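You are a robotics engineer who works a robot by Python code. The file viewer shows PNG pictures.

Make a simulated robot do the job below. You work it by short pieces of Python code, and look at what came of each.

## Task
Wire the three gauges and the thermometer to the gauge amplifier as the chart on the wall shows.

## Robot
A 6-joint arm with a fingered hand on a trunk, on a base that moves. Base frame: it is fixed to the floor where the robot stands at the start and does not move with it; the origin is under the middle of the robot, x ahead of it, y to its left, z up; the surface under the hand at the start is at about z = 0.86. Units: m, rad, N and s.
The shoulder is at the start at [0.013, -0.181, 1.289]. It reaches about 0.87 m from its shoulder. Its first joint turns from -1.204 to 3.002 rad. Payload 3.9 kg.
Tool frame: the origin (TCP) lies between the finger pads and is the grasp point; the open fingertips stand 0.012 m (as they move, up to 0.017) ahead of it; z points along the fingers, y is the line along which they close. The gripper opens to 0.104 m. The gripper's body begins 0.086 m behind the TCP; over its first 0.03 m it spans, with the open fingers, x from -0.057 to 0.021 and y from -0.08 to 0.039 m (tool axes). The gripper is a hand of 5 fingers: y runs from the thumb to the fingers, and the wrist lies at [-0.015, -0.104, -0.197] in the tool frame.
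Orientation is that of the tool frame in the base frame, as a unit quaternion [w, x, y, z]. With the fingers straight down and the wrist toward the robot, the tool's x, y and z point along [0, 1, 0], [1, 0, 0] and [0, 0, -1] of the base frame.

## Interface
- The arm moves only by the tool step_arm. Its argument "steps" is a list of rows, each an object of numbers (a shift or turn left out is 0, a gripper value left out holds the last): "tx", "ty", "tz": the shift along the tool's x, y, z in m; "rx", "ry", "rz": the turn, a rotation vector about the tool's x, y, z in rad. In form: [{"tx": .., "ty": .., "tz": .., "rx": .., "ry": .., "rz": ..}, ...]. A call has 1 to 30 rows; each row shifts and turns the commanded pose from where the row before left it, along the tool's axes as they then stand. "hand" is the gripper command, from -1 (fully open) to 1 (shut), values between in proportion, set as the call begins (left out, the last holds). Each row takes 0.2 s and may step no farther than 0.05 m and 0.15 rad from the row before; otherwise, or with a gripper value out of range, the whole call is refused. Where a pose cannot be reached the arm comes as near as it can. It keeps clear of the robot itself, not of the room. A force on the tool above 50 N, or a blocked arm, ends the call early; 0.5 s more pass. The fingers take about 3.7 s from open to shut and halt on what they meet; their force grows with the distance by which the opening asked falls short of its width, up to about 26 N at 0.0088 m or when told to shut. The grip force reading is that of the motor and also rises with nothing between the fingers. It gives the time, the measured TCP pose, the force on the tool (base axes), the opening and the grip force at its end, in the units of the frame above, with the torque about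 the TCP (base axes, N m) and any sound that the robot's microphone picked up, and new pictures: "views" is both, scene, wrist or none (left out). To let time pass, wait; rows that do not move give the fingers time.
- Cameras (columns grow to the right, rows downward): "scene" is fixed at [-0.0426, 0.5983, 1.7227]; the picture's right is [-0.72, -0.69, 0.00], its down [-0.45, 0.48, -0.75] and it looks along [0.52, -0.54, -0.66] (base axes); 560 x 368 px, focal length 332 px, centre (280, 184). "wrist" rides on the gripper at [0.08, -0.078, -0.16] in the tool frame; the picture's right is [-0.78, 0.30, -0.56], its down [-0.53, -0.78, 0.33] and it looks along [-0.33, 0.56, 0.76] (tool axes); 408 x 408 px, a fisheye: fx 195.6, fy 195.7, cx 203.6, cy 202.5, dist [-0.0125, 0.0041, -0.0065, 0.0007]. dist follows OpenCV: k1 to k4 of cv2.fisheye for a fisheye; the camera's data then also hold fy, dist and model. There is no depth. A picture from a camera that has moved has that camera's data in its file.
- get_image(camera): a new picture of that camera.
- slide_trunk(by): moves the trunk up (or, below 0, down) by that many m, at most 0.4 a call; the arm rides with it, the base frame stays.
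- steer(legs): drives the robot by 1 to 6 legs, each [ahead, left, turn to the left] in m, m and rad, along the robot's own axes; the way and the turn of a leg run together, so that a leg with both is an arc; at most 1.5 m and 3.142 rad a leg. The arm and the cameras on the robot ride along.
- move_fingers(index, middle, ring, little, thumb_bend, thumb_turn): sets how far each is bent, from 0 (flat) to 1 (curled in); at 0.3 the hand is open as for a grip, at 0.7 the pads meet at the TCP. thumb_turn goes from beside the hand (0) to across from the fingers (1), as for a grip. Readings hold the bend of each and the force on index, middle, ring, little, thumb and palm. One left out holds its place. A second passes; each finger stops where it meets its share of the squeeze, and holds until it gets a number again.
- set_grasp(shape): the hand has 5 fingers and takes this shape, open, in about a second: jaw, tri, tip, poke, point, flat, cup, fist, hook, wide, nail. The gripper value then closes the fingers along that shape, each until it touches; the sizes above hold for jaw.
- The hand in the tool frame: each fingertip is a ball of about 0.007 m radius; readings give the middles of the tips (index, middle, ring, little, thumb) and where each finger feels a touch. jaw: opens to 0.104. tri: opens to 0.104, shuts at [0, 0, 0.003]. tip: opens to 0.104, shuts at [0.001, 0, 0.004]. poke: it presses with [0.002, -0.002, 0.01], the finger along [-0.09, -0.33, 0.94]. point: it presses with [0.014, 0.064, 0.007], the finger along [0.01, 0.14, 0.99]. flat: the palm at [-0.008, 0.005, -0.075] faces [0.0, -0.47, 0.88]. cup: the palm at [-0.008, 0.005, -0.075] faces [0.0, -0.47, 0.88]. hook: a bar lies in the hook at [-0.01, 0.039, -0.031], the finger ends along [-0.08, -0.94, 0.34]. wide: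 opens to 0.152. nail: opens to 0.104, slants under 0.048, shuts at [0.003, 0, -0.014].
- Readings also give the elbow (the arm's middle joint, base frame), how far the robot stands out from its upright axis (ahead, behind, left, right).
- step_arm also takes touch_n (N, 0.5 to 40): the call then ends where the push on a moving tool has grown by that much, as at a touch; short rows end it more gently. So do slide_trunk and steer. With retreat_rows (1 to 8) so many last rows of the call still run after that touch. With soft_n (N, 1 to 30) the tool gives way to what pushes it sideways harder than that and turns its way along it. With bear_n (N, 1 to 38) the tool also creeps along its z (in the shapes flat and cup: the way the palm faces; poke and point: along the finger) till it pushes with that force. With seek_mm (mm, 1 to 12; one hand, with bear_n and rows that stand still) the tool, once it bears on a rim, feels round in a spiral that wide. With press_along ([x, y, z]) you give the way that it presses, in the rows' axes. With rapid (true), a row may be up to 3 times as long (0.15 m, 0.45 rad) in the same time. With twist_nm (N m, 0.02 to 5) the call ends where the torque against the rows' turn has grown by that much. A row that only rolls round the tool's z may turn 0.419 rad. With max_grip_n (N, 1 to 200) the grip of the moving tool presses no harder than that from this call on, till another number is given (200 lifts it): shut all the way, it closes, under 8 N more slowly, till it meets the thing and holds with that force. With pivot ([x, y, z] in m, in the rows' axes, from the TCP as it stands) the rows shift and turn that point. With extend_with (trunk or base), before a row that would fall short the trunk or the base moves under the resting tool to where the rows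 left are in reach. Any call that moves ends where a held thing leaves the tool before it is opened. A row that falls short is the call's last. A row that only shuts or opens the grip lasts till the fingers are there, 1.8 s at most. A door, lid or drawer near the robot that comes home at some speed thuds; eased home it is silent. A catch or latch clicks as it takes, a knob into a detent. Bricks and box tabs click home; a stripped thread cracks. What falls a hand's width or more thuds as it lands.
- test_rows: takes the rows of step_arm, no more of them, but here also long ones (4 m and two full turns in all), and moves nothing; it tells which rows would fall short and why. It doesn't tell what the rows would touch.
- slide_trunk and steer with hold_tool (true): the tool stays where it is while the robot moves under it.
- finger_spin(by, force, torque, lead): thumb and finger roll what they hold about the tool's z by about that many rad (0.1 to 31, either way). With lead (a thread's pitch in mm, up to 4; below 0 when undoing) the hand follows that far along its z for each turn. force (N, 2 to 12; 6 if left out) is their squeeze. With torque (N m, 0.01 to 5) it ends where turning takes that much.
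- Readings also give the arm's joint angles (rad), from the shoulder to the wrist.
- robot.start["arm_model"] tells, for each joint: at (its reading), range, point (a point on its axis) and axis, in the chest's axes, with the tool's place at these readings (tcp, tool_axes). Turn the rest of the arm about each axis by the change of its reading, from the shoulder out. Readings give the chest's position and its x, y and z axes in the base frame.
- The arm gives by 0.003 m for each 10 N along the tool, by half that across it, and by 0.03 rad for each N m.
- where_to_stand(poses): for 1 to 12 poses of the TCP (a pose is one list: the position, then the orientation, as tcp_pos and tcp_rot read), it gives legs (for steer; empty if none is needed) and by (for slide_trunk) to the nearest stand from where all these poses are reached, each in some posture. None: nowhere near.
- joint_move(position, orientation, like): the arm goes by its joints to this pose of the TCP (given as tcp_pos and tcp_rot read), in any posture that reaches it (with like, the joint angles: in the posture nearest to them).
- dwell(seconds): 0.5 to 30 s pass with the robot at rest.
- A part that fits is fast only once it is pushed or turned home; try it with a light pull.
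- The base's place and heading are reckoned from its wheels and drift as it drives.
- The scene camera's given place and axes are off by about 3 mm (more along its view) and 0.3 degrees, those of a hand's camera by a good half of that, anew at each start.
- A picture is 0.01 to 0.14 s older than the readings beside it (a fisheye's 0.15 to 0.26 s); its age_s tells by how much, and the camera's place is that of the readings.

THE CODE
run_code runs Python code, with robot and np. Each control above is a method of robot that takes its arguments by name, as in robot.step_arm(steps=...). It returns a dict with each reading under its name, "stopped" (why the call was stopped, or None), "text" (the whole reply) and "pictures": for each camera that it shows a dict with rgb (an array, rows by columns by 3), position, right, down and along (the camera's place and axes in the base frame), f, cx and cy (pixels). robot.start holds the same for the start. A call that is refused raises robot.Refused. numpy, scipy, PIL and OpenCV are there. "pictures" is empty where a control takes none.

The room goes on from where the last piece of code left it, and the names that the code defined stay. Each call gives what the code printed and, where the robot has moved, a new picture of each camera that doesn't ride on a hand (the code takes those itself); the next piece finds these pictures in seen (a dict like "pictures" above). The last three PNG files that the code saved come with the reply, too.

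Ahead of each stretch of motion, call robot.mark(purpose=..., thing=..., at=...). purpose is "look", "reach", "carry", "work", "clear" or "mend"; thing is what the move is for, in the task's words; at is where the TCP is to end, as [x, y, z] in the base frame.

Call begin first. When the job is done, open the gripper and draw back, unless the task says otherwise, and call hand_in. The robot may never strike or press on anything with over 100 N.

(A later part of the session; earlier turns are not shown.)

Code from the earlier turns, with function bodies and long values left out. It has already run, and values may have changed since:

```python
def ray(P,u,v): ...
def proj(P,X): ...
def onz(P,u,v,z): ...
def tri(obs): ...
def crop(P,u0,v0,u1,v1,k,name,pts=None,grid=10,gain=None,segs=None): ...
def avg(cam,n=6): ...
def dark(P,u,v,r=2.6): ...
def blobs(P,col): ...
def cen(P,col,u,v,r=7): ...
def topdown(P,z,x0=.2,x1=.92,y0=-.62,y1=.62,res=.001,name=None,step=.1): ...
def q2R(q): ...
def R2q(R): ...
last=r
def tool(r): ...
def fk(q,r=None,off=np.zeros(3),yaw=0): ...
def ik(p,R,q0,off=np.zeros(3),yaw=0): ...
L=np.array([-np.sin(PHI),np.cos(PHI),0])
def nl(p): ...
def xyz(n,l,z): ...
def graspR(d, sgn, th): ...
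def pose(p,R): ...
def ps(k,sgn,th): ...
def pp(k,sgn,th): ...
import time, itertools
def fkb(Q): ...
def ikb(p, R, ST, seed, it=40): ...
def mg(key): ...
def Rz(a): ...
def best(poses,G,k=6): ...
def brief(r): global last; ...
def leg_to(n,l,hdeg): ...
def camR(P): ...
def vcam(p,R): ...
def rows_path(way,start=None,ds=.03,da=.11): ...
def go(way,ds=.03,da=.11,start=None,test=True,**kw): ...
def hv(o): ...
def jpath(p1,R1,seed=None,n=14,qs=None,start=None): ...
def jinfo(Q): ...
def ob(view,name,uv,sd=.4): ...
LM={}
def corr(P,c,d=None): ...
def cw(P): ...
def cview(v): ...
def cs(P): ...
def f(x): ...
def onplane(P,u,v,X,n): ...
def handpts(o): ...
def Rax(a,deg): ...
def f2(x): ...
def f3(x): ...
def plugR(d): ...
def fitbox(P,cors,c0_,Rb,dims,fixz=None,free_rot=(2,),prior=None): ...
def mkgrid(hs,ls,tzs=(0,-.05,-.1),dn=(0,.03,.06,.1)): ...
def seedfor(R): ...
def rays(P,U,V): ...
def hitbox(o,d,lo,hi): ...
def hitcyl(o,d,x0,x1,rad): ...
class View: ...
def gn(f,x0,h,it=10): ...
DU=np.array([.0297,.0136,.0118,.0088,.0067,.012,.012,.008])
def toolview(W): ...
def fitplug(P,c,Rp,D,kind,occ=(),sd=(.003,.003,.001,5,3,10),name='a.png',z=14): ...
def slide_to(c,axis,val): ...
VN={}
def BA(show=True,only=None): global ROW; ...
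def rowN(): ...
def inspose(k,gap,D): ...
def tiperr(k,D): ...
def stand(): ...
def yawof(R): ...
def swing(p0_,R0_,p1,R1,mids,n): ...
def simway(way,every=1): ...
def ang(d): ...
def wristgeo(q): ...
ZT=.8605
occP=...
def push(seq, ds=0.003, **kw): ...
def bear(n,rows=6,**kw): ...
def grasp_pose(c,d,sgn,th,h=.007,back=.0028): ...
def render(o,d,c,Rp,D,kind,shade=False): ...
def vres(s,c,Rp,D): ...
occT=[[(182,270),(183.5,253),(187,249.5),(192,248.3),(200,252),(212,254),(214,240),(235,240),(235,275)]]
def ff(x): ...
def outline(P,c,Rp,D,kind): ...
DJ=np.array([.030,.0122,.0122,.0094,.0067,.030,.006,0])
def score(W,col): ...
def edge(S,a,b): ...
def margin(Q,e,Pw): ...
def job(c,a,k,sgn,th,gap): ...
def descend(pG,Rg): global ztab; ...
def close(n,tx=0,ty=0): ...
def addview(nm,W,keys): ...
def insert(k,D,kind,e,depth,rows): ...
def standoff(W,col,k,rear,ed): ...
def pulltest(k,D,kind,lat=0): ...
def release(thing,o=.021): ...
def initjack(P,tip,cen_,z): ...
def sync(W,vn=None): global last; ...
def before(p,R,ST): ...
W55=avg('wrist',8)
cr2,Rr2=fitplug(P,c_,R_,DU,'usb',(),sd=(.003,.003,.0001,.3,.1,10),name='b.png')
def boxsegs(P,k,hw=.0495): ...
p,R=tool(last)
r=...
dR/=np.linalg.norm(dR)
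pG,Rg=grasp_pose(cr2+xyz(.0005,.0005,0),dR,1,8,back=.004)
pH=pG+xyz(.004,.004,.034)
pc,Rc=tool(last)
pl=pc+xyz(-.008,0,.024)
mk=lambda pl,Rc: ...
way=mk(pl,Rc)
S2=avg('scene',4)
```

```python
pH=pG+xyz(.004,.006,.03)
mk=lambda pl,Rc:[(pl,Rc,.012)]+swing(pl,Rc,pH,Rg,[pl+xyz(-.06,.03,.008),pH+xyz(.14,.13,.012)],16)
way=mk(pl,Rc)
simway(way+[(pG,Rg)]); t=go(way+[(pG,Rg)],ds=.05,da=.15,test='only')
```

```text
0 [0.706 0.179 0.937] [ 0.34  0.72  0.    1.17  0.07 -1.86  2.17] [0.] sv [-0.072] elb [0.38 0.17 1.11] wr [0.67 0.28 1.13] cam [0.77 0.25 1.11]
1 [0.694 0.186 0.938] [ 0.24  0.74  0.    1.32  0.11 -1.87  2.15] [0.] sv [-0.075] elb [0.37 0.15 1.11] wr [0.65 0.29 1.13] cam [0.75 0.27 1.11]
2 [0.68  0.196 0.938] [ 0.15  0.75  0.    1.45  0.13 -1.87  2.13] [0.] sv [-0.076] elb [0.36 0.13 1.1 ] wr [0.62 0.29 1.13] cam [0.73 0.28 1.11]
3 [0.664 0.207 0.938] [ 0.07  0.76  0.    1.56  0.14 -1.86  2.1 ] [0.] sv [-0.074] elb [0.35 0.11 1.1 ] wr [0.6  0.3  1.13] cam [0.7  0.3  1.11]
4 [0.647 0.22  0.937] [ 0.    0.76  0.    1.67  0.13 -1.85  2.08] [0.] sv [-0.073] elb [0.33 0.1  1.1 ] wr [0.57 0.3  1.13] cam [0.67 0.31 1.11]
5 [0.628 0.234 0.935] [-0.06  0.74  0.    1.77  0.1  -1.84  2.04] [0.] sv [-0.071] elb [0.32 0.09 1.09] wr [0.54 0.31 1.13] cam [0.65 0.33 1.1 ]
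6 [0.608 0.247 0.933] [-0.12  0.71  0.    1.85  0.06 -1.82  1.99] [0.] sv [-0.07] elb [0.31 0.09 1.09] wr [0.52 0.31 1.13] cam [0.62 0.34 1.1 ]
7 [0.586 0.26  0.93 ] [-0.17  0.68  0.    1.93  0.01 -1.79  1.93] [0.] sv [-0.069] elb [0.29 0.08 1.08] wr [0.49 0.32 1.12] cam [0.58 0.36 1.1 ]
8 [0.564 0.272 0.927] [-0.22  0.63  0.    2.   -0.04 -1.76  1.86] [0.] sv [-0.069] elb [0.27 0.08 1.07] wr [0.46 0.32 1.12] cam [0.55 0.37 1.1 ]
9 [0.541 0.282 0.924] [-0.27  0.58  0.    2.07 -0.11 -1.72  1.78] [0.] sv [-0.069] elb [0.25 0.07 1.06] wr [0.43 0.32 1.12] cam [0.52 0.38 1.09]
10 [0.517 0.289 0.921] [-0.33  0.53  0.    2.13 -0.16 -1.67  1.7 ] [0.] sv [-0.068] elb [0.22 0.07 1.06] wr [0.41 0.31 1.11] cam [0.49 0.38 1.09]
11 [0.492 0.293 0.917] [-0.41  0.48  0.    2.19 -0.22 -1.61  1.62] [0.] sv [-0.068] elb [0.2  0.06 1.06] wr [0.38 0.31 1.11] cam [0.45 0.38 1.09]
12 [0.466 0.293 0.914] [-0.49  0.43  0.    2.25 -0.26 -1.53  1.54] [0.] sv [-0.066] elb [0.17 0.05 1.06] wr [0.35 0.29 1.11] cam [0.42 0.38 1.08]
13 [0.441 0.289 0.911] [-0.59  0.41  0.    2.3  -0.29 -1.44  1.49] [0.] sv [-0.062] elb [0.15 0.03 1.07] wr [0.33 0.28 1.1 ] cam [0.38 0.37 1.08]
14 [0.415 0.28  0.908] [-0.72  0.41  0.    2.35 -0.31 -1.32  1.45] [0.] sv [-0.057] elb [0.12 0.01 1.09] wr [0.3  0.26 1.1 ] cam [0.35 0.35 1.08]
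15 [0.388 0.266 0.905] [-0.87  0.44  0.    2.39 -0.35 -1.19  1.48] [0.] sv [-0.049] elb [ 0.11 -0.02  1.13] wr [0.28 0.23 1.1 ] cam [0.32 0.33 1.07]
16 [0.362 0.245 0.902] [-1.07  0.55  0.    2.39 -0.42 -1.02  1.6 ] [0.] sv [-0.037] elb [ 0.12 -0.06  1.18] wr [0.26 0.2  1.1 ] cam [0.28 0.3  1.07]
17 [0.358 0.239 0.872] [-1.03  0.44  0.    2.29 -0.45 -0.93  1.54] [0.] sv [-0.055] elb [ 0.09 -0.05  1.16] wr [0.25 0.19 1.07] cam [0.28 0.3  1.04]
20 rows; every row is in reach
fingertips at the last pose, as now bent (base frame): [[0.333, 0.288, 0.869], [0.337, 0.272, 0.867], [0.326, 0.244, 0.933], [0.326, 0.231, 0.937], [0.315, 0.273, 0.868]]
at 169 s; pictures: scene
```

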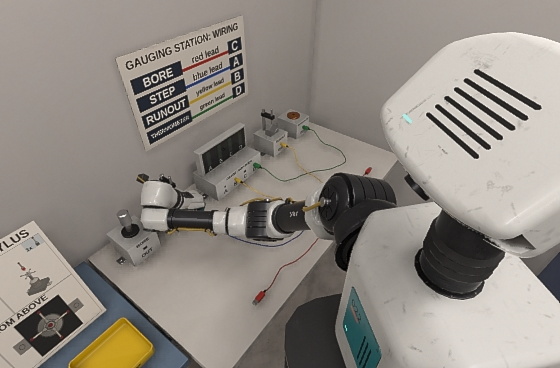

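```python
pl,Rc=release('blue plug in the STEP socket',.024)
robot.mark(purpose='reach',thing='left plug of the red lead',at=pG.tolist())
r=go(mk(pl,Rc),ds=.05,da=.15,test=False)
time.sleep(.8); W63=avg('wrist',8); P=cw(W63); sync(W63); crop(W63,0,0,408,408,3,'b.png')
cr4,Rr4=fitplug(P,cr2,Rr2,DU,'usb',occT,sd=(.003,.003,.0001,.3,.1,10),name='a.png'); print(nl(cr4),ang(Rr4[:,0]))
```

```text
t 171.6 stop None nl [0.7137 0.1786 0.9136] F(nlz) [-1.7 -0.7  0. ] T [-0.03  0.01 -0.06] open 0.0243 ff 0.1 [1.1, 0.0, 0.0, 0.0, 0.1, 0.1] idx [0.0093, 0.0191, 0.0035] th [-0.0011, -0.0198, 0.0023] q [0.36, 0.675, 0.0, 1.089, 0.017, -1.801, 2.173]
    mean force : [-0.1, -0.31, 0.24]
    touch : [[0.0155, 0.0183, 0.0053], None, None, None, None]
    joints allow a turn about the tool's z of : [0.698, -3.316]
t 175.8 stop None nl [0.3597 0.2419 0.9041] F(nlz) [-0.  -0.1  0.3] T [-0.01 -0.01  0.02] open 0.0242 ff 0.1 [0.0, 0.1, 0.0, 0.0, 0.1, 0.0] idx [0.0093, 0.0191, 0.0035] th [-0.0011, -0.0198, 0.0023] q [-1.058, 0.454, 0.0, 2.41, -0.429, -1.025, 1.497]
    joints allow a turn about the tool's z of : [1.047, 0.0]
sync by [-0.0011 -0.0002 -0.0002]
dx mm [ 1.5 -0.3 -0. ] roll,pitch,yaw [0.  0.  0.6] sd [0.1 0.1 0.1 0.3 0.1 0.2] rms 0.4
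[0.3578 0.2444 0.8664] 91.55372852401416
at 176 s; pictures: scene, b.png, a.png
```

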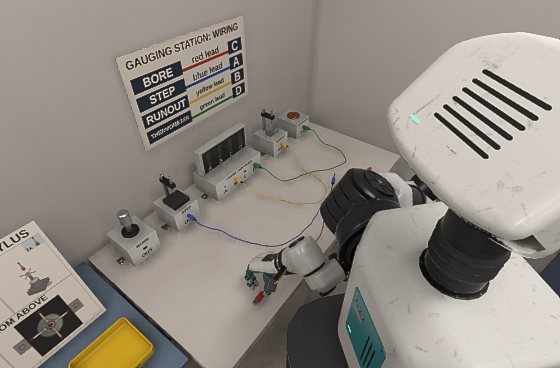

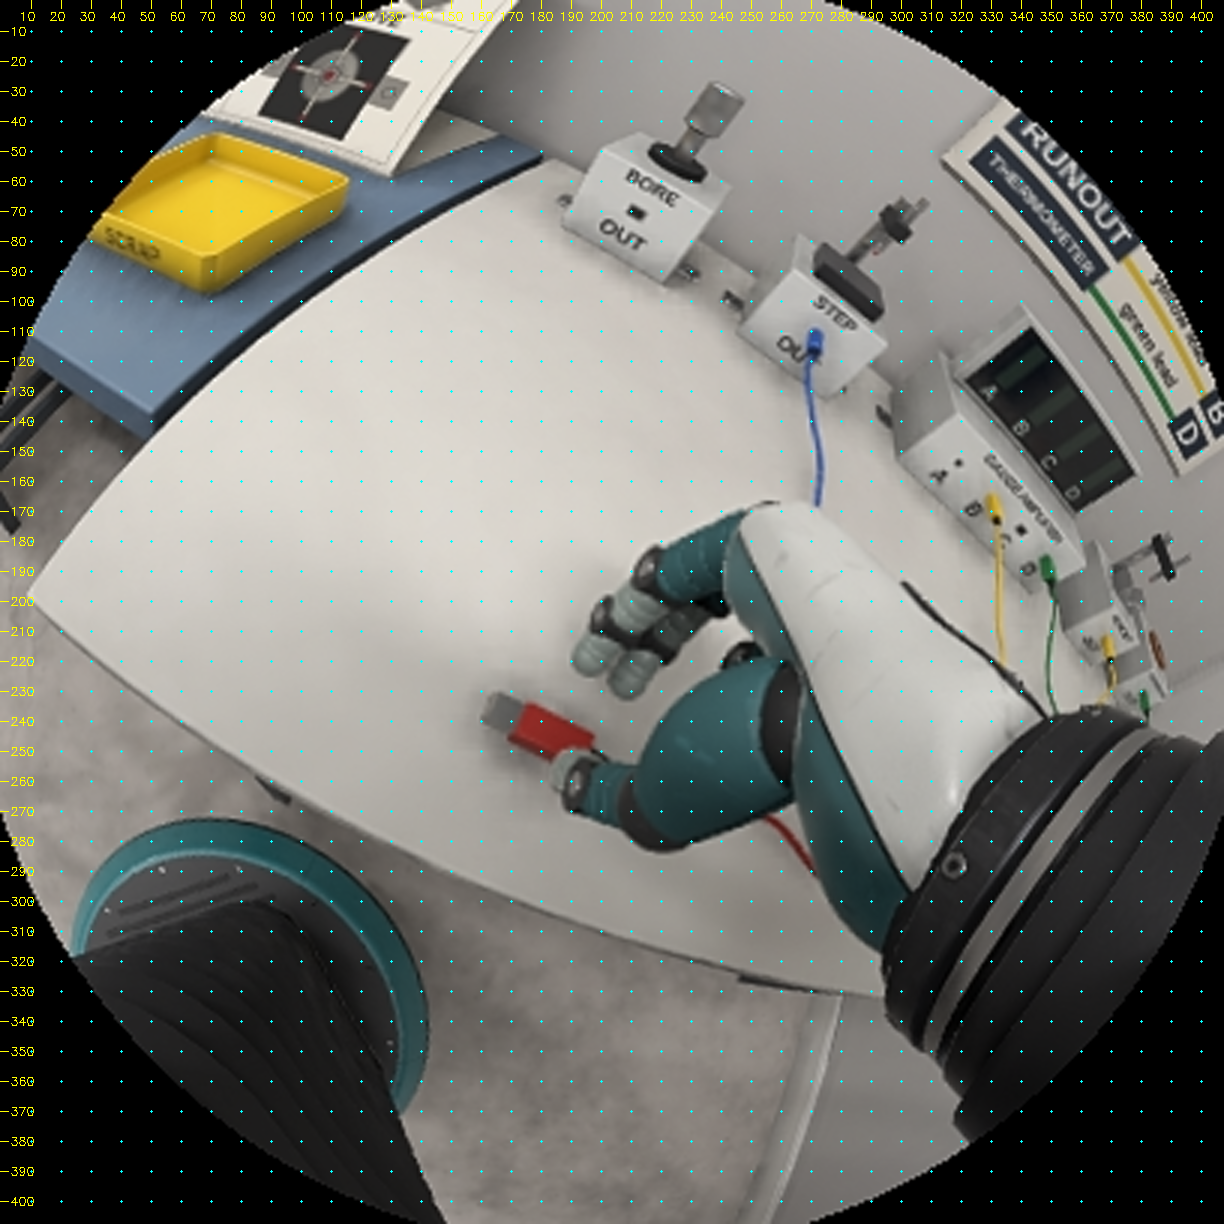

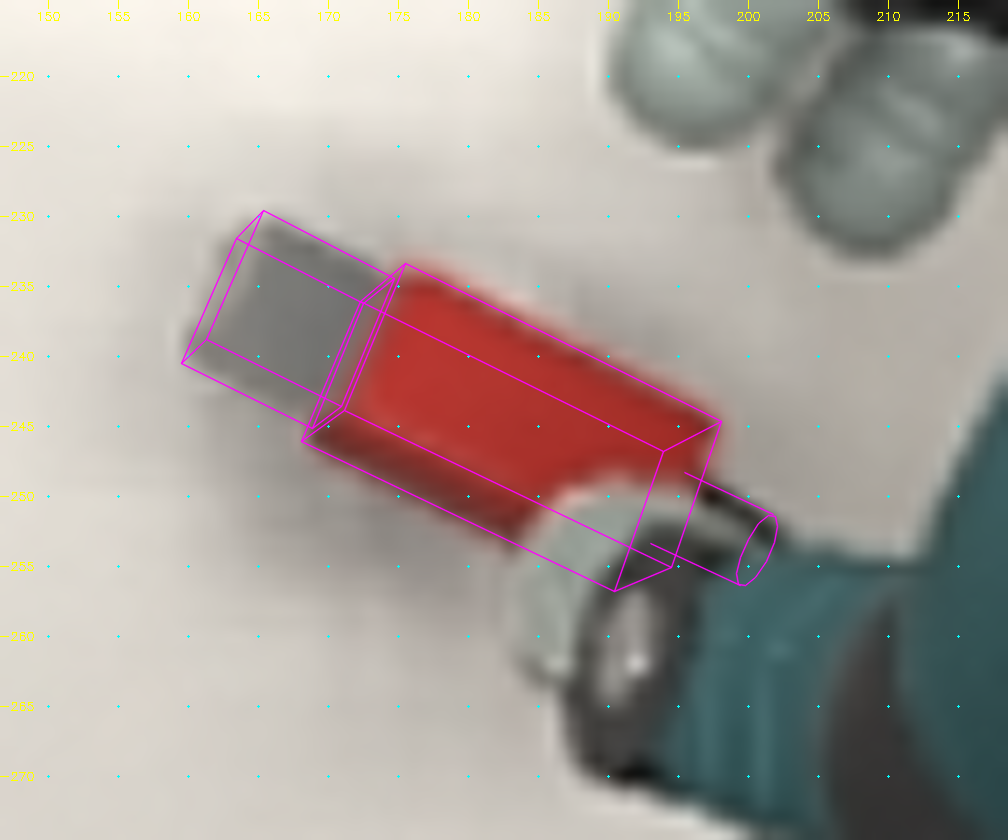

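```python
addview('W63',W63,[('BORE',(211.7,70)),('A',(319,153.8)),('C',(339.7,176))])
dR=Rr4[:,0]*[1,1,0]; dR/=np.linalg.norm(dR)
pG,Rg=grasp_pose(cr4,dR,1,8,back=.0042)
r=descend(pG,Rg)
time.sleep(.5); W64=avg('wrist',6); P=cw(W64); sync(W64)
cr5,Rr5=fitplug(P,cr4,Rr4,DU,'usb',occT,sd=(.003,.003,.0001,.3,.1,10),name='a.png'); p,R=tool(last)
print('in tool',R.T@(cr5-p),R.T@Rr5[:,0],nl(cr5),ang(Rr5[:,0]))
```

```text
W63 BORE [211.61  70.49] vs [212.7   70.89]
W63 A [319.05 153.86] vs [320.1  154.66]
W63 C [339.91 176.28] vs [341.01 177.35]
t 178.3 stop stopped in row 10: the force on the tool changed by as much as was asked; the commanded pose now lies on the row's line, as far along as the tool got nl [0.3567 0.2407 0.8739] F(nlz) [-0.2  0.7  1. ] T [ 0.02 -0.04  0.  ] open 0.0243 ff 0.0 [0.0, 0.9, 0.1, 0.0, 0.1, 0.0] idx [0.0093, 0.0191, 0.0035] th [-0.0011, -0.0198, 0.0023] q [-1.011, 0.372, 0.0, 2.313, -0.436, -0.946, 1.436]
    touch : [None, [-0.0126, 0.0173, 0.0122], None, None, None]
    joints allow a turn about the tool's z of : [1.222, -0.175]
    stopped in row 10 : the force on the tool changed by as much as was asked; the commanded pose now lies on the row's line, as far along as the tool got
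[array([0.3756, 0.2508, 0.8716]), array([0.3761, 0.2331, 0.8693]), array([0.337 , 0.2394, 0.8716])]
sync by [ 0.0008  0.0012 -0.0003]
dx mm [ 0.7 -1.1 -0.1] roll,pitch,yaw [ 0.  -0.  -0.5] sd [0.  0.1 0.1 0.3 0.1 0.2] rms 0.4
in tool [0.0021 0.0015 0.0077] [0.9908 0.0091 0.1348] [0.3589 0.2451 0.8662] 91.08152929263363
at 178 s; pictures: scene, t.png, a.png
```

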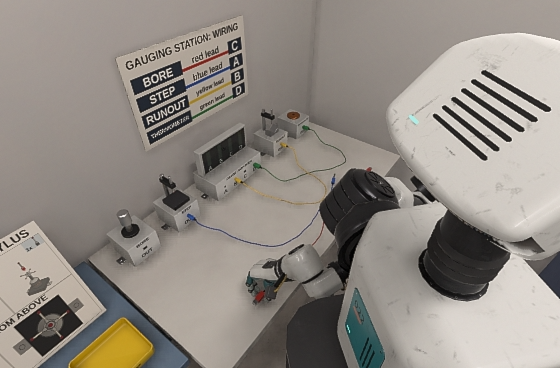

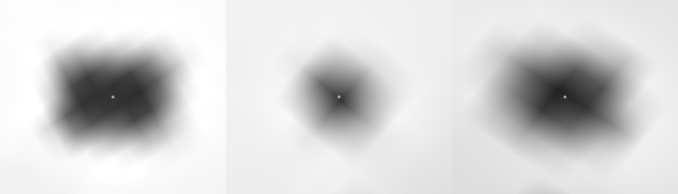

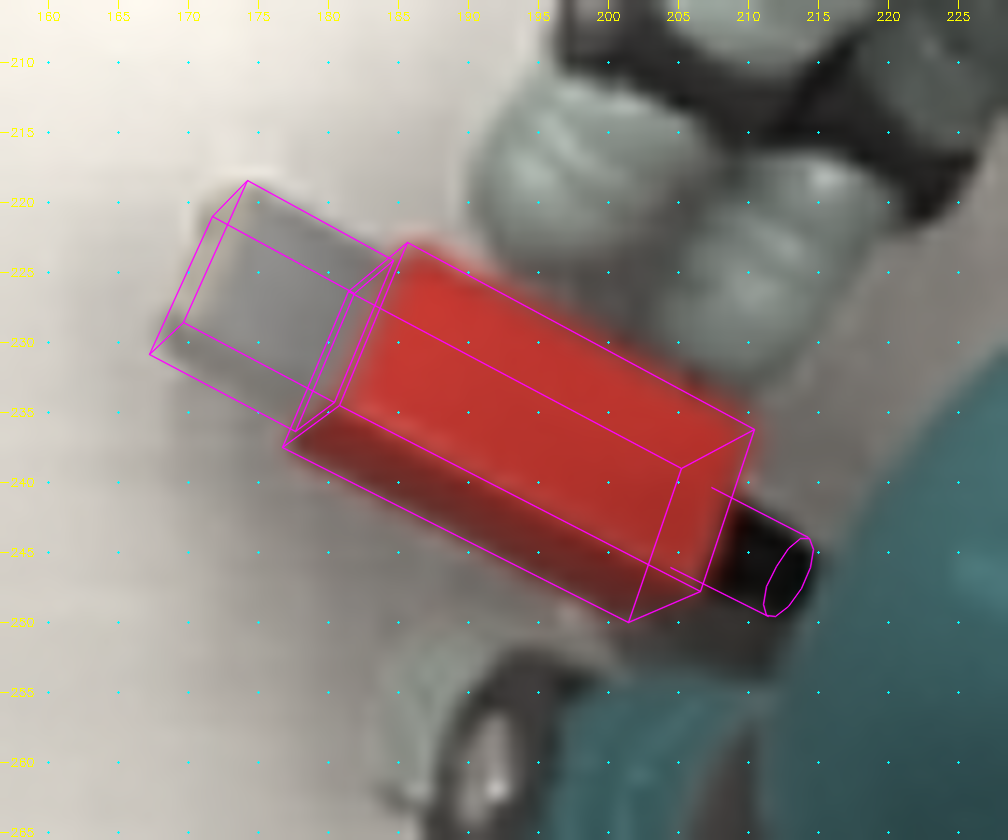

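```python
r=brief(robot.step_arm(steps=[{'tx':-.0012,'ty':.0008,'tz':.001}]))
r=brief(robot.step_arm(steps=[{'tz':.0007},{},{},{}],hand=1,max_grip_n=12))
if r['finger forces'][4]<8: r=brief(robot.step_arm(steps=[{}]*2))
print(r['fingertips'])
time.sleep(.5); W65=avg('wrist',6); P=cw(W65); sync(W65); p,R=tool(last)
cr6,Rr6=fitplug(P,cr5,Rr5,DU,'usb',occP,sd=(.003,.003,.0001,.3,.1,10),name='a.png')
print('in tool',R.T@(cr6-p),R.T@Rr6[:,0],nl(cr6),ang(Rr6[:,0]))
```

```text
t 179.0 stop None nl [0.3589 0.2404 0.8736] F(nlz) [0.8 0.6 2.6] T [-0.   -0.04  0.05] open 0.0245 ff 0.1 [0.0, 2.5, 0.0, 0.0, 0.1, 0.1] idx [0.0093, 0.0191, 0.0035] th [-0.0011, -0.0198, 0.0023] q [-1.014, 0.379, 0.0, 2.309, -0.438, -0.942, 1.445]
    touch : [None, [-0.0118, 0.0172, 0.0104], None, None, None]
    joints allow a turn about the tool's z of : [1.222, -0.175]
t 180.6 stop None nl [0.3592 0.2401 0.8732] F(nlz) [0.8 0.2 2.9] T [-0.04 -0.03  0.01] open 0.011 ff 12.0 [5.7, 7.9, 0.1, 0.0, 11.1, 0.0] idx [0.0079, 0.01, 0.004] th [-0.0004, -0.0134, 0.0026] q [-1.012, 0.379, 0.0, 2.307, -0.436, -0.944, 1.445]
    mean force : [0.45, -0.46, 3.0]
    touch : [[0.009, 0.0058, 0.0044], [-0.0089, 0.0082, 0.0042], None, None, [0.0005, -0.0083, 0.0034]]
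    joints allow a turn about the tool's z of : [1.222, -0.175]
[[0.0079, 0.01, 0.004], [-0.0075, 0.0118, 0.0032], [-0.025, -0.0073, -0.0627], [-0.0355, -0.0083, -0.0681], [-0.0004, -0.0134, 0.0026]]
sync by [-0.0024  0.0003 -0.0004]
dx mm [-0.7  3.  -0.1] roll,pitch,yaw [0.  0.  2.1] sd [0.1 0.1 0.1 0.3 0.1 0.2] rms 0.36
in tool [ 0.0029 -0.0008  0.0071] [ 0.9906 -0.028   0.1342] [0.3559 0.2443 0.8662] 93.22677863522809
at 181 s; pictures: scene, a.png
```

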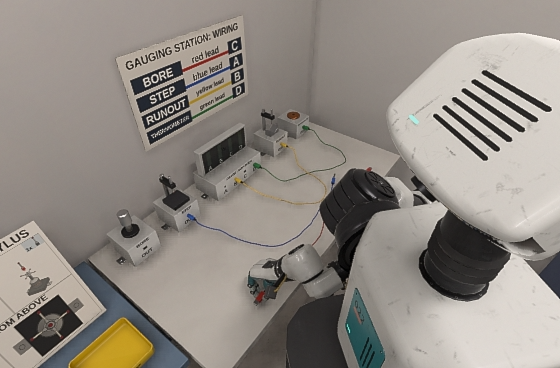

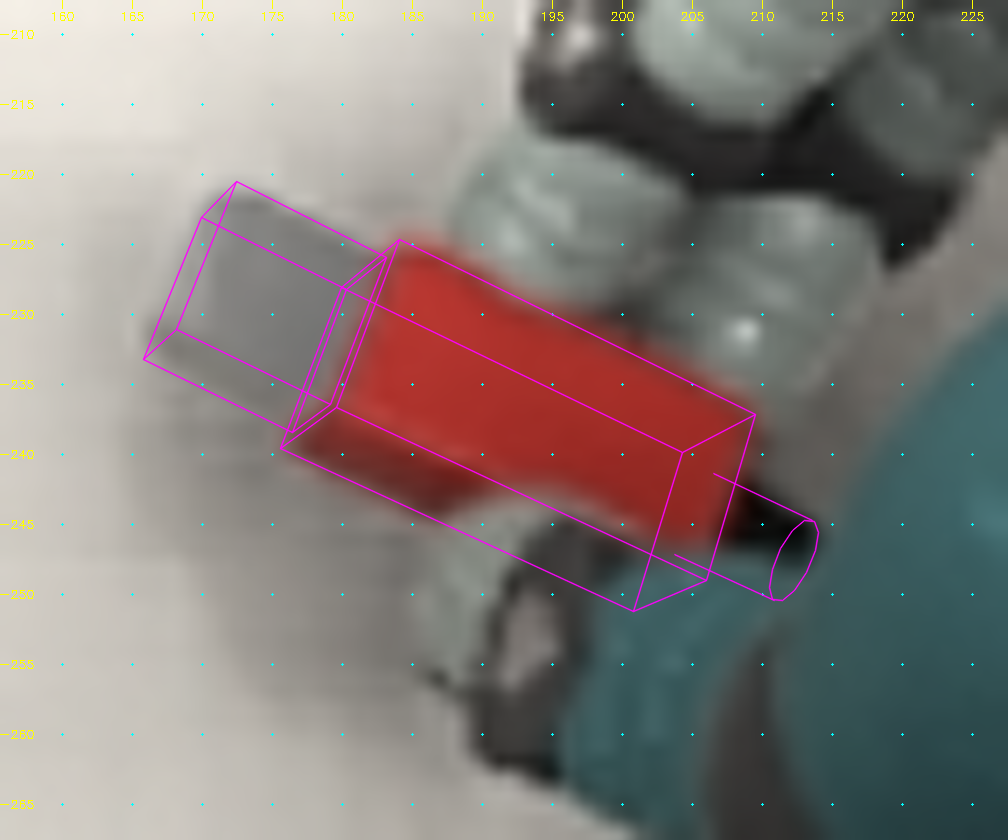

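```python
cP=np.array([.003,-.001,.0067]); RP=R.T@Rr6
BA(only=['BORE'],show=True)
pI,RI=inspose('BORE',.012,DU)
pc,Rc=tool(last); pl=pc+xyz(.001,.002,.018)
pV=pI+xyz(-.05,.0,.004); RV=Rz(20)@RI
mk=lambda:[(pl,Rc,.007)]+swing(pl,Rc,pV,RV,[pl+xyz(.05,.08,.03),pV+xyz(-.09,.0,.025)],14)
way=mk()
simway(way+swing(pV,RV,pI,RI,[],4)+[(pI+rowN()*.04,RI)]); t=go(way+swing(pV,RV,pI,RI,[],4)+[(pI+rowN()*.04,RI)],ds=.05,da=.15,test='only')
X=tri([(cw(W55),281,72),(cw(W63),241,30.5)]); print('bore probe top',nl(X[0]),X[1:])
X=tri([(cw(W55),149,107),(cw(W63),130.5,58)]); print('sign corner',nl(X[0]),X[1:])
X=tri([(cw(W55),182.5,40),(cs(S2),82,266)]); print(nl(X[0]),X[1:])
```

```text
W0 {'thBL': (-0.8, 1.5)}
W7 {'RUN': (-0.0, -0.5), 'D': (-0.0, 0.9)}
W10 {'runBL': (-1.3, 1.6)}
W12 {'thTR': (0.0, -1.3)}
W16 {'thTL': (1.8, -1.2)}
W28 {'runBR': (-2.0, -2.0)}
W33 {'stpTR': (-0.6, 1.6)}
mount [ 0.0016  0.0006 -0.0012 -0.0027  0.003  -0.0004] [0.0004 0.0004 0.0005 0.0012 0.001  0.0011] row 0.34 [0.7275 0.9061] table z 0.8637
BORE [0.7254 0.3491 0.9057] [0.6 0.6 0.6]
0 [0.358 0.242 0.891] [-1.06  0.5   0.    2.36 -0.43 -0.98  1.56] [0.] sv [-0.043] elb [ 0.11 -0.06  1.17] wr [0.26 0.2  1.08] cam [0.28 0.3  1.06]
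1 [0.37  0.259 0.897] [-0.92  0.38  0.    2.38 -0.39 -1.12  1.44] [0.] sv [-0.053] elb [ 0.09 -0.03  1.13] wr [0.26 0.22 1.09] cam [0.3  0.32 1.07]
2 [0.384 0.273 0.903] [-0.79  0.3   0.    2.38 -0.39 -1.25  1.38] [0.] sv [-0.06] elb [0.08 0.01 1.1 ] wr [0.28 0.25 1.1 ] cam [0.32 0.34 1.07]
3 [0.4   0.287 0.908] [-0.67  0.24  0.    2.36 -0.4  -1.37  1.36] [0.] sv [-0.066] elb [0.09 0.04 1.07] wr [0.29 0.27 1.1 ] cam [0.34 0.36 1.08]
4 [0.418 0.298 0.913] [-0.55  0.22  0.    2.32 -0.41 -1.48  1.37] [0.] sv [-0.071] elb [0.1  0.07 1.05] wr [0.31 0.29 1.11] cam [0.37 0.38 1.08]
5 [0.438 0.309 0.918] [-0.44  0.21  0.    2.27 -0.42 -1.57  1.4 ] [0.] sv [-0.076] elb [0.12 0.1  1.03] wr [0.33 0.31 1.11] cam [0.39 0.39 1.09]
6 [0.459 0.318 0.921] [-0.34  0.22  0.    2.21 -0.42 -1.65  1.44] [0.] sv [-0.082] elb [0.14 0.12 1.02] wr [0.35 0.33 1.11] cam [0.42 0.41 1.09]
7 [0.48  0.325 0.924] [-0.24  0.23  0.    2.14 -0.42 -1.72  1.49] [0.] sv [-0.088] elb [0.17 0.14 1.02] wr [0.37 0.35 1.12] cam [0.45 0.42 1.09]
8 [0.502 0.332 0.926] [-0.14  0.25  0.    2.06 -0.41 -1.78  1.55] [0.] sv [-0.094] elb [0.19 0.16 1.02] wr [0.4  0.37 1.12] cam [0.48 0.43 1.09]
9 [0.525 0.337 0.927] [-0.06  0.27  0.    1.97 -0.4  -1.83  1.61] [0.] sv [-0.101] elb [0.21 0.18 1.02] wr [0.42 0.38 1.12] cam [0.51 0.43 1.1 ]
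10 [0.548 0.341 0.927] [ 0.03  0.29  0.    1.87 -0.39 -1.86  1.67] [0.] sv [-0.108] elb [0.24 0.19 1.02] wr [0.45 0.39 1.12] cam [0.54 0.44 1.1 ]
11 [0.57  0.344 0.926] [ 0.11  0.3   0.    1.76 -0.37 -1.88  1.73] [0.] sv [-0.116] elb [0.26 0.21 1.03] wr [0.48 0.41 1.12] cam [0.58 0.44 1.09]
12 [0.592 0.346 0.924] [ 0.19  0.31  0.    1.64 -0.36 -1.89  1.8 ] [0.] sv [-0.121] elb [0.28 0.23 1.03] wr [0.5  0.42 1.12] cam [0.61 0.44 1.09]
13 [0.613 0.348 0.921] [ 0.27  0.32  0.    1.51 -0.35 -1.89  1.86] [0.] sv [-0.123] elb [0.29 0.24 1.04] wr [0.53 0.43 1.11] cam [0.64 0.44 1.09]
14 [0.633 0.348 0.916] [ 0.35  0.33  0.    1.38 -0.34 -1.88  1.93] [0.] sv [-0.118] elb [0.31 0.26 1.05] wr [0.56 0.43 1.11] cam [0.66 0.44 1.08]
15 [0.645 0.348 0.915] [ 0.42  0.33  0.    1.27 -0.34 -1.88  2.  ] [0.] sv [-0.111] elb [0.32 0.27 1.06] wr [0.58 0.44 1.11] cam [0.68 0.44 1.08]
16 [0.658 0.348 0.914] [ 0.49  0.34  0.    1.15 -0.33 -1.88  2.06] [0.] sv [-0.102] elb [0.34 0.29 1.07] wr [0.6  0.44 1.11] cam [0.7  0.43 1.08]
17 [0.67  0.348 0.913] [ 0.57  0.34  0.    1.02 -0.33 -1.87  2.13] [0.] sv [-0.09] elb [0.35 0.3  1.09] wr [0.62 0.45 1.11] cam [0.72 0.43 1.08]
18 [0.683 0.348 0.912] [ 0.66  0.34  0.    0.86 -0.32 -1.84  2.21] [0.] sv [-0.075] elb [0.37 0.32 1.11] wr [0.64 0.45 1.11] cam [0.74 0.42 1.08]
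19 [0.723 0.348 0.912] [ 0.9   0.35  0.    0.44 -0.38 -1.62  2.22] [0.] sv [-0.032] elb [0.4  0.35 1.16] wr [0.68 0.45 1.11] cam [0.78 0.42 1.08]
22 rows; every row is in reach
fingertips at the last pose, as now bent (base frame): [[0.692, 0.418, 0.908], [0.675, 0.415, 0.907], [0.647, 0.432, 0.97], [0.636, 0.432, 0.973], [0.68, 0.441, 0.908]]
bore probe top [0.791  0.3537 1.0212] ([array([-0.55,  0.42]), array([ 0.44, -0.39])],)
sign corner [0.6638 0.5266 0.8679] ([array([-0.07,  0.04]), array([ 0.05, -0.04])],)
[0.7118 0.5216 1.0011] ([array([ 7.32, -0.57]), array([-1.94,  4.64])],)
at 181 s; pictures: scene
```

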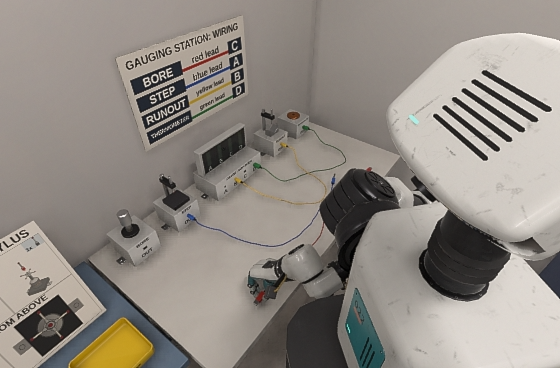

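```python
crop(S2,0,150,230,368,5,'a.png')
P=cw(W63); crop(W63,60,0,200,70,7,'b.png')
Ps=cs(S2)
for uv in [(141.5,190),(141,200),(141,212),(143,224)]:
    print(uv,[nl(onz(Ps,*uv,z)).round(3) for z in (1.06,1.1,1.14)])
```

```text
(141.5, 190) [array([0.776, 0.275, 1.06 ]), array([0.73 , 0.295, 1.1  ]), array([0.684, 0.314, 1.14 ])]
(141, 200) [array([0.741, 0.301, 1.06 ]), array([0.698, 0.319, 1.1  ]), array([0.654, 0.338, 1.14 ])]
(141, 212) [array([0.701, 0.33 , 1.06 ]), array([0.66 , 0.346, 1.1  ]), array([0.619, 0.363, 1.14 ])]
(143, 224) [array([0.66 , 0.353, 1.06 ]), array([0.621, 0.368, 1.1  ]), array([0.582, 0.383, 1.14 ])]
at 181 s; pictures: a.png, b.png
```

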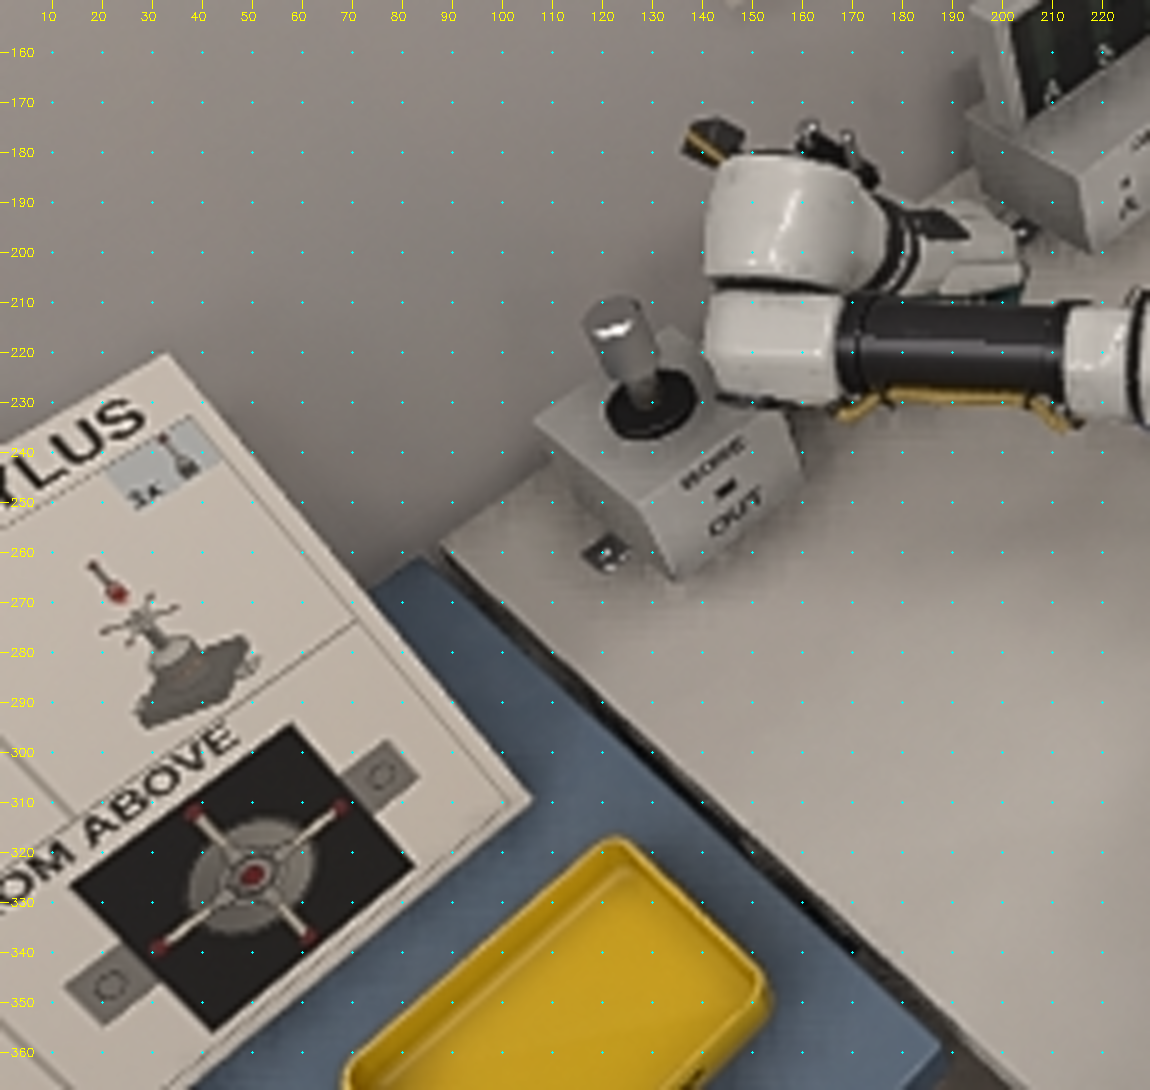

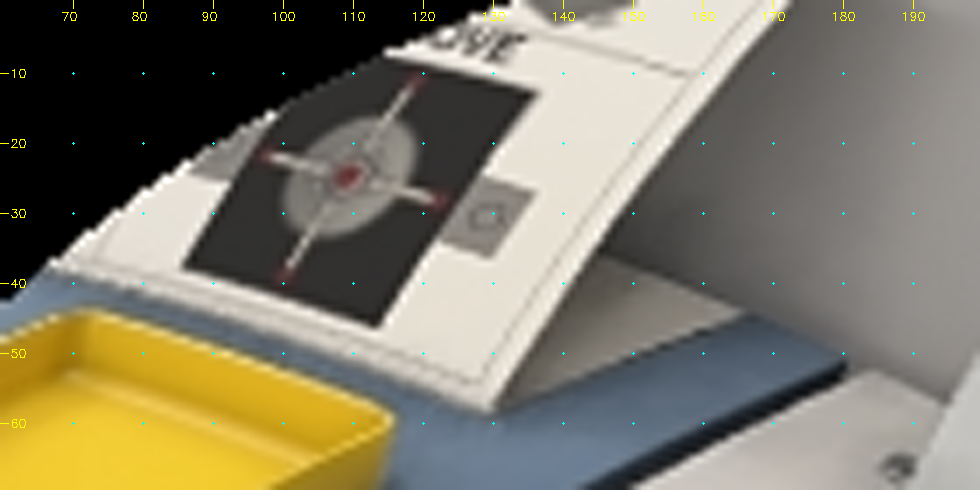

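```python
X=tri([(cw(W55),182.3,40.3),(cw(W63),158,10.3),(cs(S2),71,273.5)]); print(nl(X[0]),X[1:])
X0=tri([(cw(W55),149,107),(cw(W63),130.5,58),(cs(S2),106,309)]); print(nl(X0[0]),X0[1:])
print('top corner',nl(onplane(cs(S2),32.5,220,xyz(0,.527,0),L)))
for w in [(pV,RV),(pI,RI),(pI+rowN()*.03,RI)]:
    q,e_,Pw=ikb(w[0],w[1],stand(),[.6,.34,0,.9,-.3,-1.8,2.2]); print([nl(x).round(3) for x in Pw[0,2:]])
q,e_,Pw=ikb(xyz(.714,.179,.913),RI,stand(),[.36,.67,0,1.09,0,-1.8,2.17]); print([nl(x).round(3) for x in Pw[0,2:]],proj(cs(S2),Pw[0,2:]).round(0))
```

```text
[0.7331 0.5393 0.9879] ([array([-0.46, -0.39]), array([ 0.94, -0.01]), array([0.05, 0.59])],)
[0.668  0.5282 0.8657] ([array([-0.09, -0.5 ]), array([0.33, 0.07]), array([0.18, 0.29])],)
top corner [0.8483 0.527  1.1041]
[array([0.311, 0.26 , 1.053]), array([0.387, 0.326, 1.04 ]), array([0.56 , 0.433, 1.11 ]), array([0.576, 0.404, 1.066])]
[array([0.366, 0.319, 1.108]), array([0.447, 0.37 , 1.077]), array([0.644, 0.453, 1.106]), array([0.649, 0.42 , 1.062])]
[array([0.389, 0.341, 1.144]), array([0.47 , 0.384, 1.101]), array([0.674, 0.453, 1.106]), array([0.679, 0.42 , 1.062])]
[array([0.38 , 0.186, 1.109]), array([0.471, 0.22 , 1.081]), array([0.675, 0.284, 1.107]), array([0.68 , 0.251, 1.063])] [[265. 221.]
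 [229. 221.]
 [157. 194.]
 [169. 198.]]
at 181 s; pictures: none, as the robot has not moved
```

```python
robot.mark(purpose='carry',thing='red plug to the BORE gauge socket',at=pI.tolist())
r=go(mk(),ds=.05,da=.15,test=False)
time.sleep(.8); W66=avg('wrist',8); crop(W66,0,0,408,408,3,'a.png')
Pt=toolview(W66); crop(W66,150,205,225,260,12,'b.png',gain=(0,200),grid=5,segs=outline(Pt,cP,RP,DU,'usb'))
addview('W66',W66,['BORE']); print(r['fingertips'])
```

```text
t 184.6 stop None nl [0.6356 0.3466 0.9132] F(nlz) [0.  0.3 0.7] T [-0.01  0.04  0.01] open 0.0106 ff 11.8 [5.5, 5.2, 0.0, 0.0, 10.8, 0.0] idx [0.0079, 0.01, 0.004] th [-0.0004, -0.0134, 0.0026] q [0.347, 0.314, 0.0, 1.375, -0.365, -1.88, 1.939]
    touch : [[0.0091, 0.0067, 0.0033], [-0.0084, 0.0075, 0.0028], None, None, [0.0006, -0.0079, 0.0034]]
    joints allow a turn about the tool's z of : [0.349, -4.014]
W66 BORE [134.98 180.67] vs [132.44 178.51]
[[0.0079, 0.01, 0.004], [-0.0075, 0.0118, 0.0032], [-0.0251, -0.0051, -0.0642], [-0.0372, -0.0054, -0.0705], [-0.0004, -0.0134, 0.0026]]
at 185 s; pictures: scene, a.png, b.png, t.png
```

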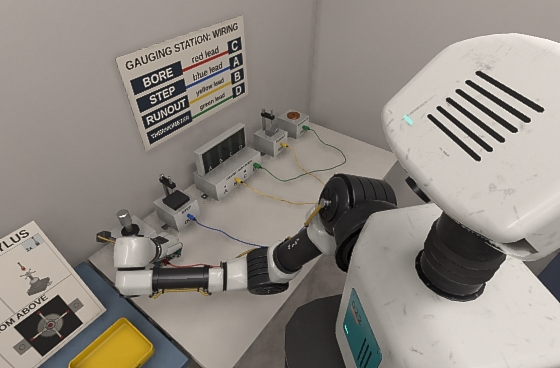

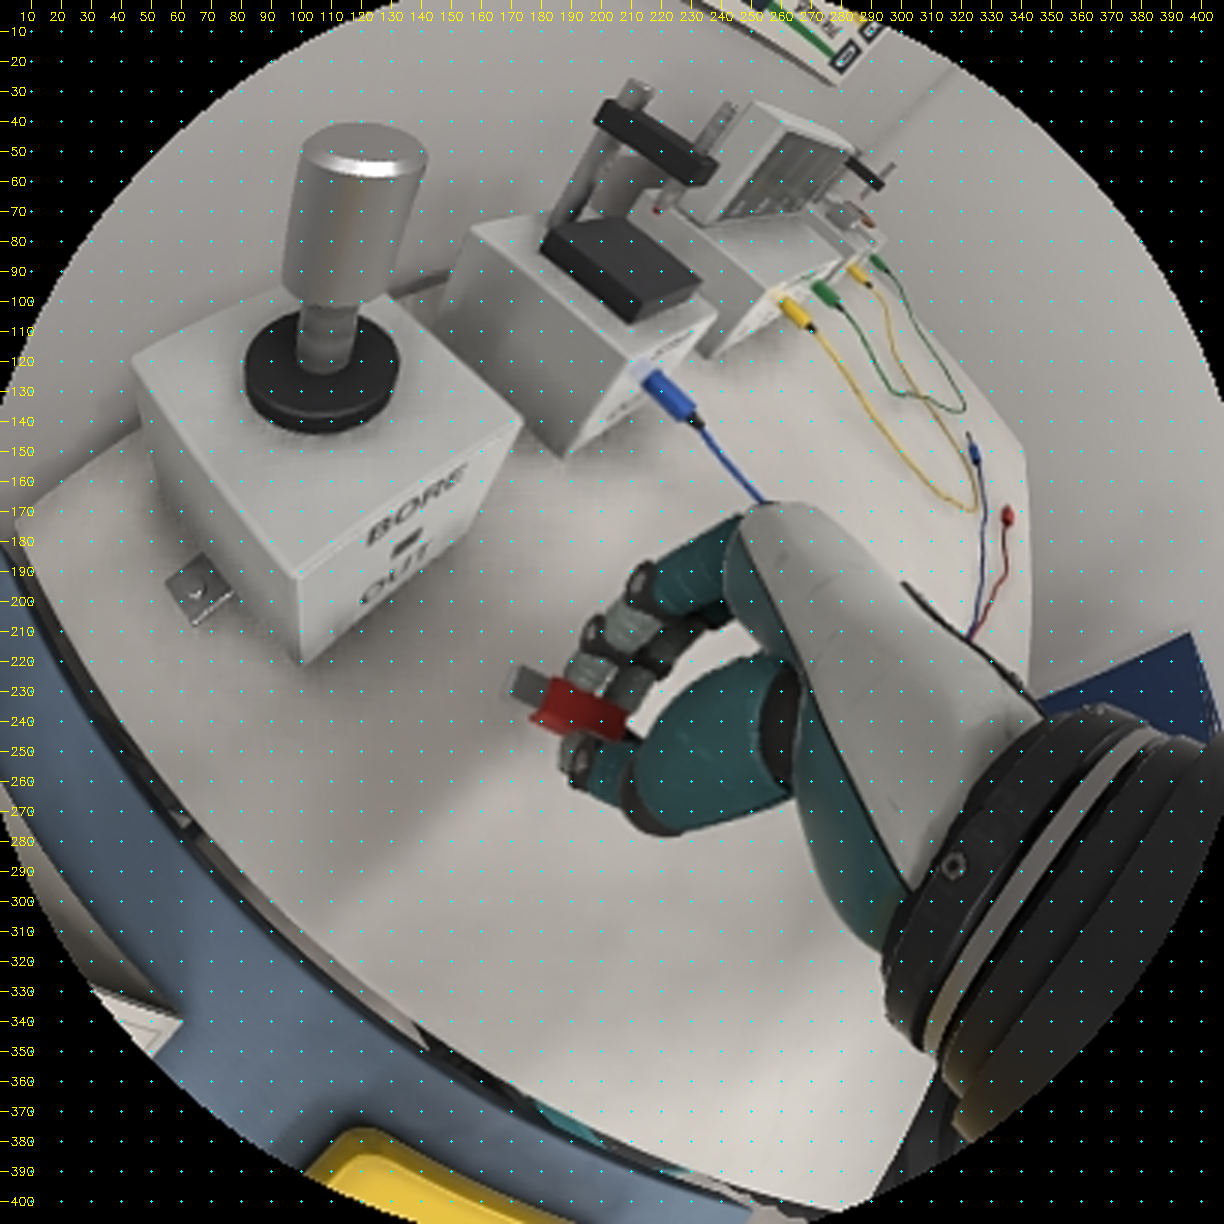

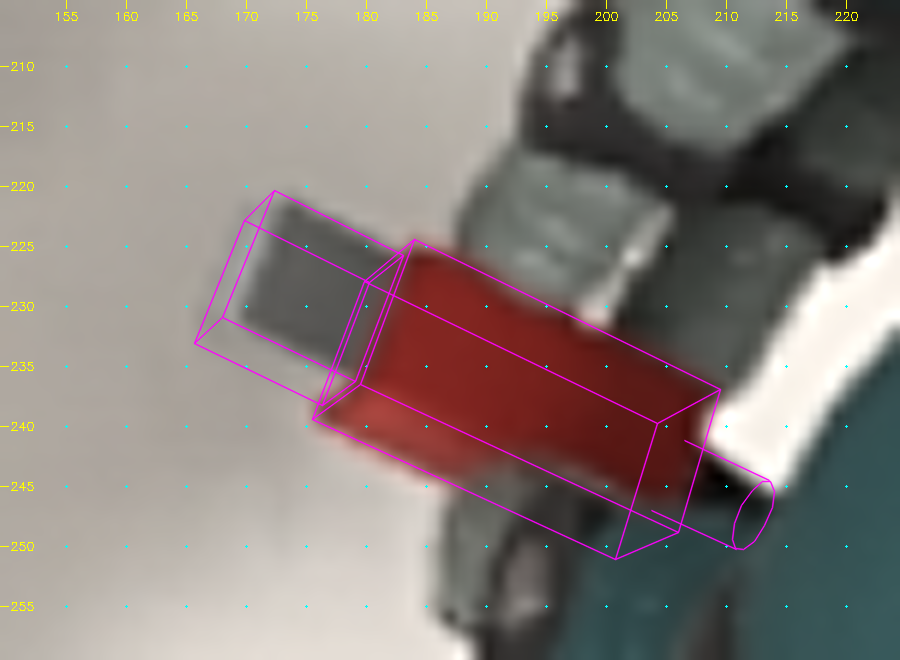

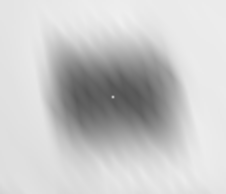

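```python
W67=avg('wrist',8); print(nl(W67['position']),nl(W66['position'])); sync(W67)
P=cw(W67); F=plugR(rowN())
crop(W67,80,90,250,240,6,'a.png',gain=(0,220),pts=proj(P,boxsegs(P,'BORE')+boxsegs(P,'STEP')),segs=outline(P,LM['STEP']-rowN()*.015,plugR(rowN()),DJ,'jack'))
BA(only=['A','STEP','BORE']); print(VN['W66'],VN['W58'],VN['W63'],VN['W55'])
print(nl(onz(cw(W67),134.98,180.67,LM['BORE'][2])))
```

```text
[0.6646 0.4395 1.0835] [0.6646 0.4395 1.0835]
sync by [-0.002   0.0013  0.0023]
W0 {'thBL': (-0.8, 1.5)}
W7 {'RUN': (-0.0, -0.5), 'D': (-0.0, 0.9)}
W10 {'runBL': (-1.3, 1.6)}
W12 {'thTR': (0.0, -1.3)}
W16 {'thTL': (1.8, -1.2)}
W28 {'runBR': (-2.1, -1.9)}
W33 {'stpTR': (-0.6, 1.6)}
W58 {'A': (-0.1, -0.5)}
mount [ 0.0015  0.0008 -0.0012 -0.0021  0.0027 -0.0012] [0.0004 0.0004 0.0005 0.0012 0.0009 0.0011] row 0.53 [0.7267 0.9061] table z 0.8637
A [0.7269 0.0026 0.9061] [0.7 0.7 0.6]
STEP [0.7249 0.1801 0.9062] [0.6 0.5 0.6]
BORE [0.7234 0.3492 0.906 ] [0.5 0.5 0.6]
[-0.0008 -0.0007 -0.0003  0.0007 -0.0009  0.0002] [-0.0002  0.0009 -0.      0.0002 -0.0003 -0.0021] [ 0.0004  0.0004 -0.0002 -0.0011  0.0019  0.0013] [-0.0001  0.0004  0.0002 -0.001  -0.0008  0.0008]
[0.7216 0.349  0.906 ]
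at 185 s; pictures: a.png
```

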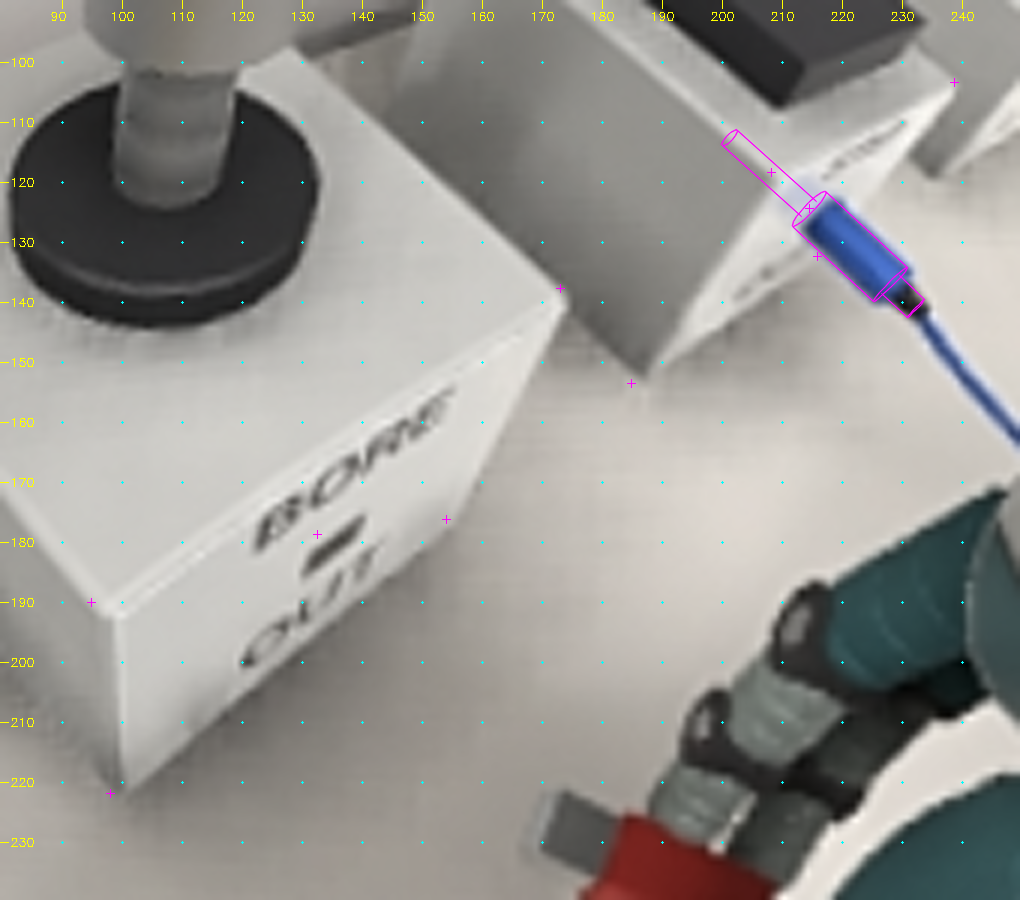

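```python
last['tcp_pos']=(np.array(last['tcp_pos'])+xyz(.0018,-.0002,-.001)).tolist()
cP=np.array([.003,-.0012,.0067])
pI,RI=inspose('BORE',.013,DU); pc,Rc=tool(last)
r=go(swing(pc,Rc,pI,RI,[pI-rowN()*.02],5),ds=.05,da=.15,test=False)
e=tiperr('BORE',DU)
time.sleep(.8); W68=avg('wrist',8); sync(W68); e=tiperr('BORE',DU)
P=cw(W68); F=plugR(rowN())
crop(W68,100,110,240,290,6,'a.png',gain=(0,220),pts=proj(P,boxsegs(P,'BORE')),segs=outline(P,LM['STEP']-rowN()*.015,plugR(rowN()),DJ,'jack'))
Pt=toolview(W68); crop(W68,150,205,225,260,12,'b.png',gain=(0,200),grid=5,segs=outline(Pt,cP,RP,DU,'usb'))
```

```text
t 186.2 stop None nl [0.6789 0.3482 0.9109] F(nlz) [-0.6 -0.4  0. ] T [-0.   -0.01 -0.03] open 0.011 ff 11.4 [5.9, 5.4, 0.0, 0.0, 11.3, 0.1] idx [0.0089, 0.0118, 0.0036] th [-0.0004, -0.0134, 0.0026] q [0.63, 0.328, 0.0, 0.913, -0.33, -1.869, 2.203]
    touch : [[0.0093, 0.0069, 0.0043], [-0.0077, 0.0068, 0.0034], None, None, [0.0002, -0.0082, 0.0032]]
    joints allow a turn about the tool's z of : [0.524, -4.189]
tip in socket frame mm [-13.8   0.6  -1.5] angles [-0.   0.4  0.1]
sync by [-0.0005  0.0006  0.002 ]
tip in socket frame mm [-14.3   1.3   0.5] angles [0.  0.2 0.3]
at 186 s; pictures: scene, a.png, b.png
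```

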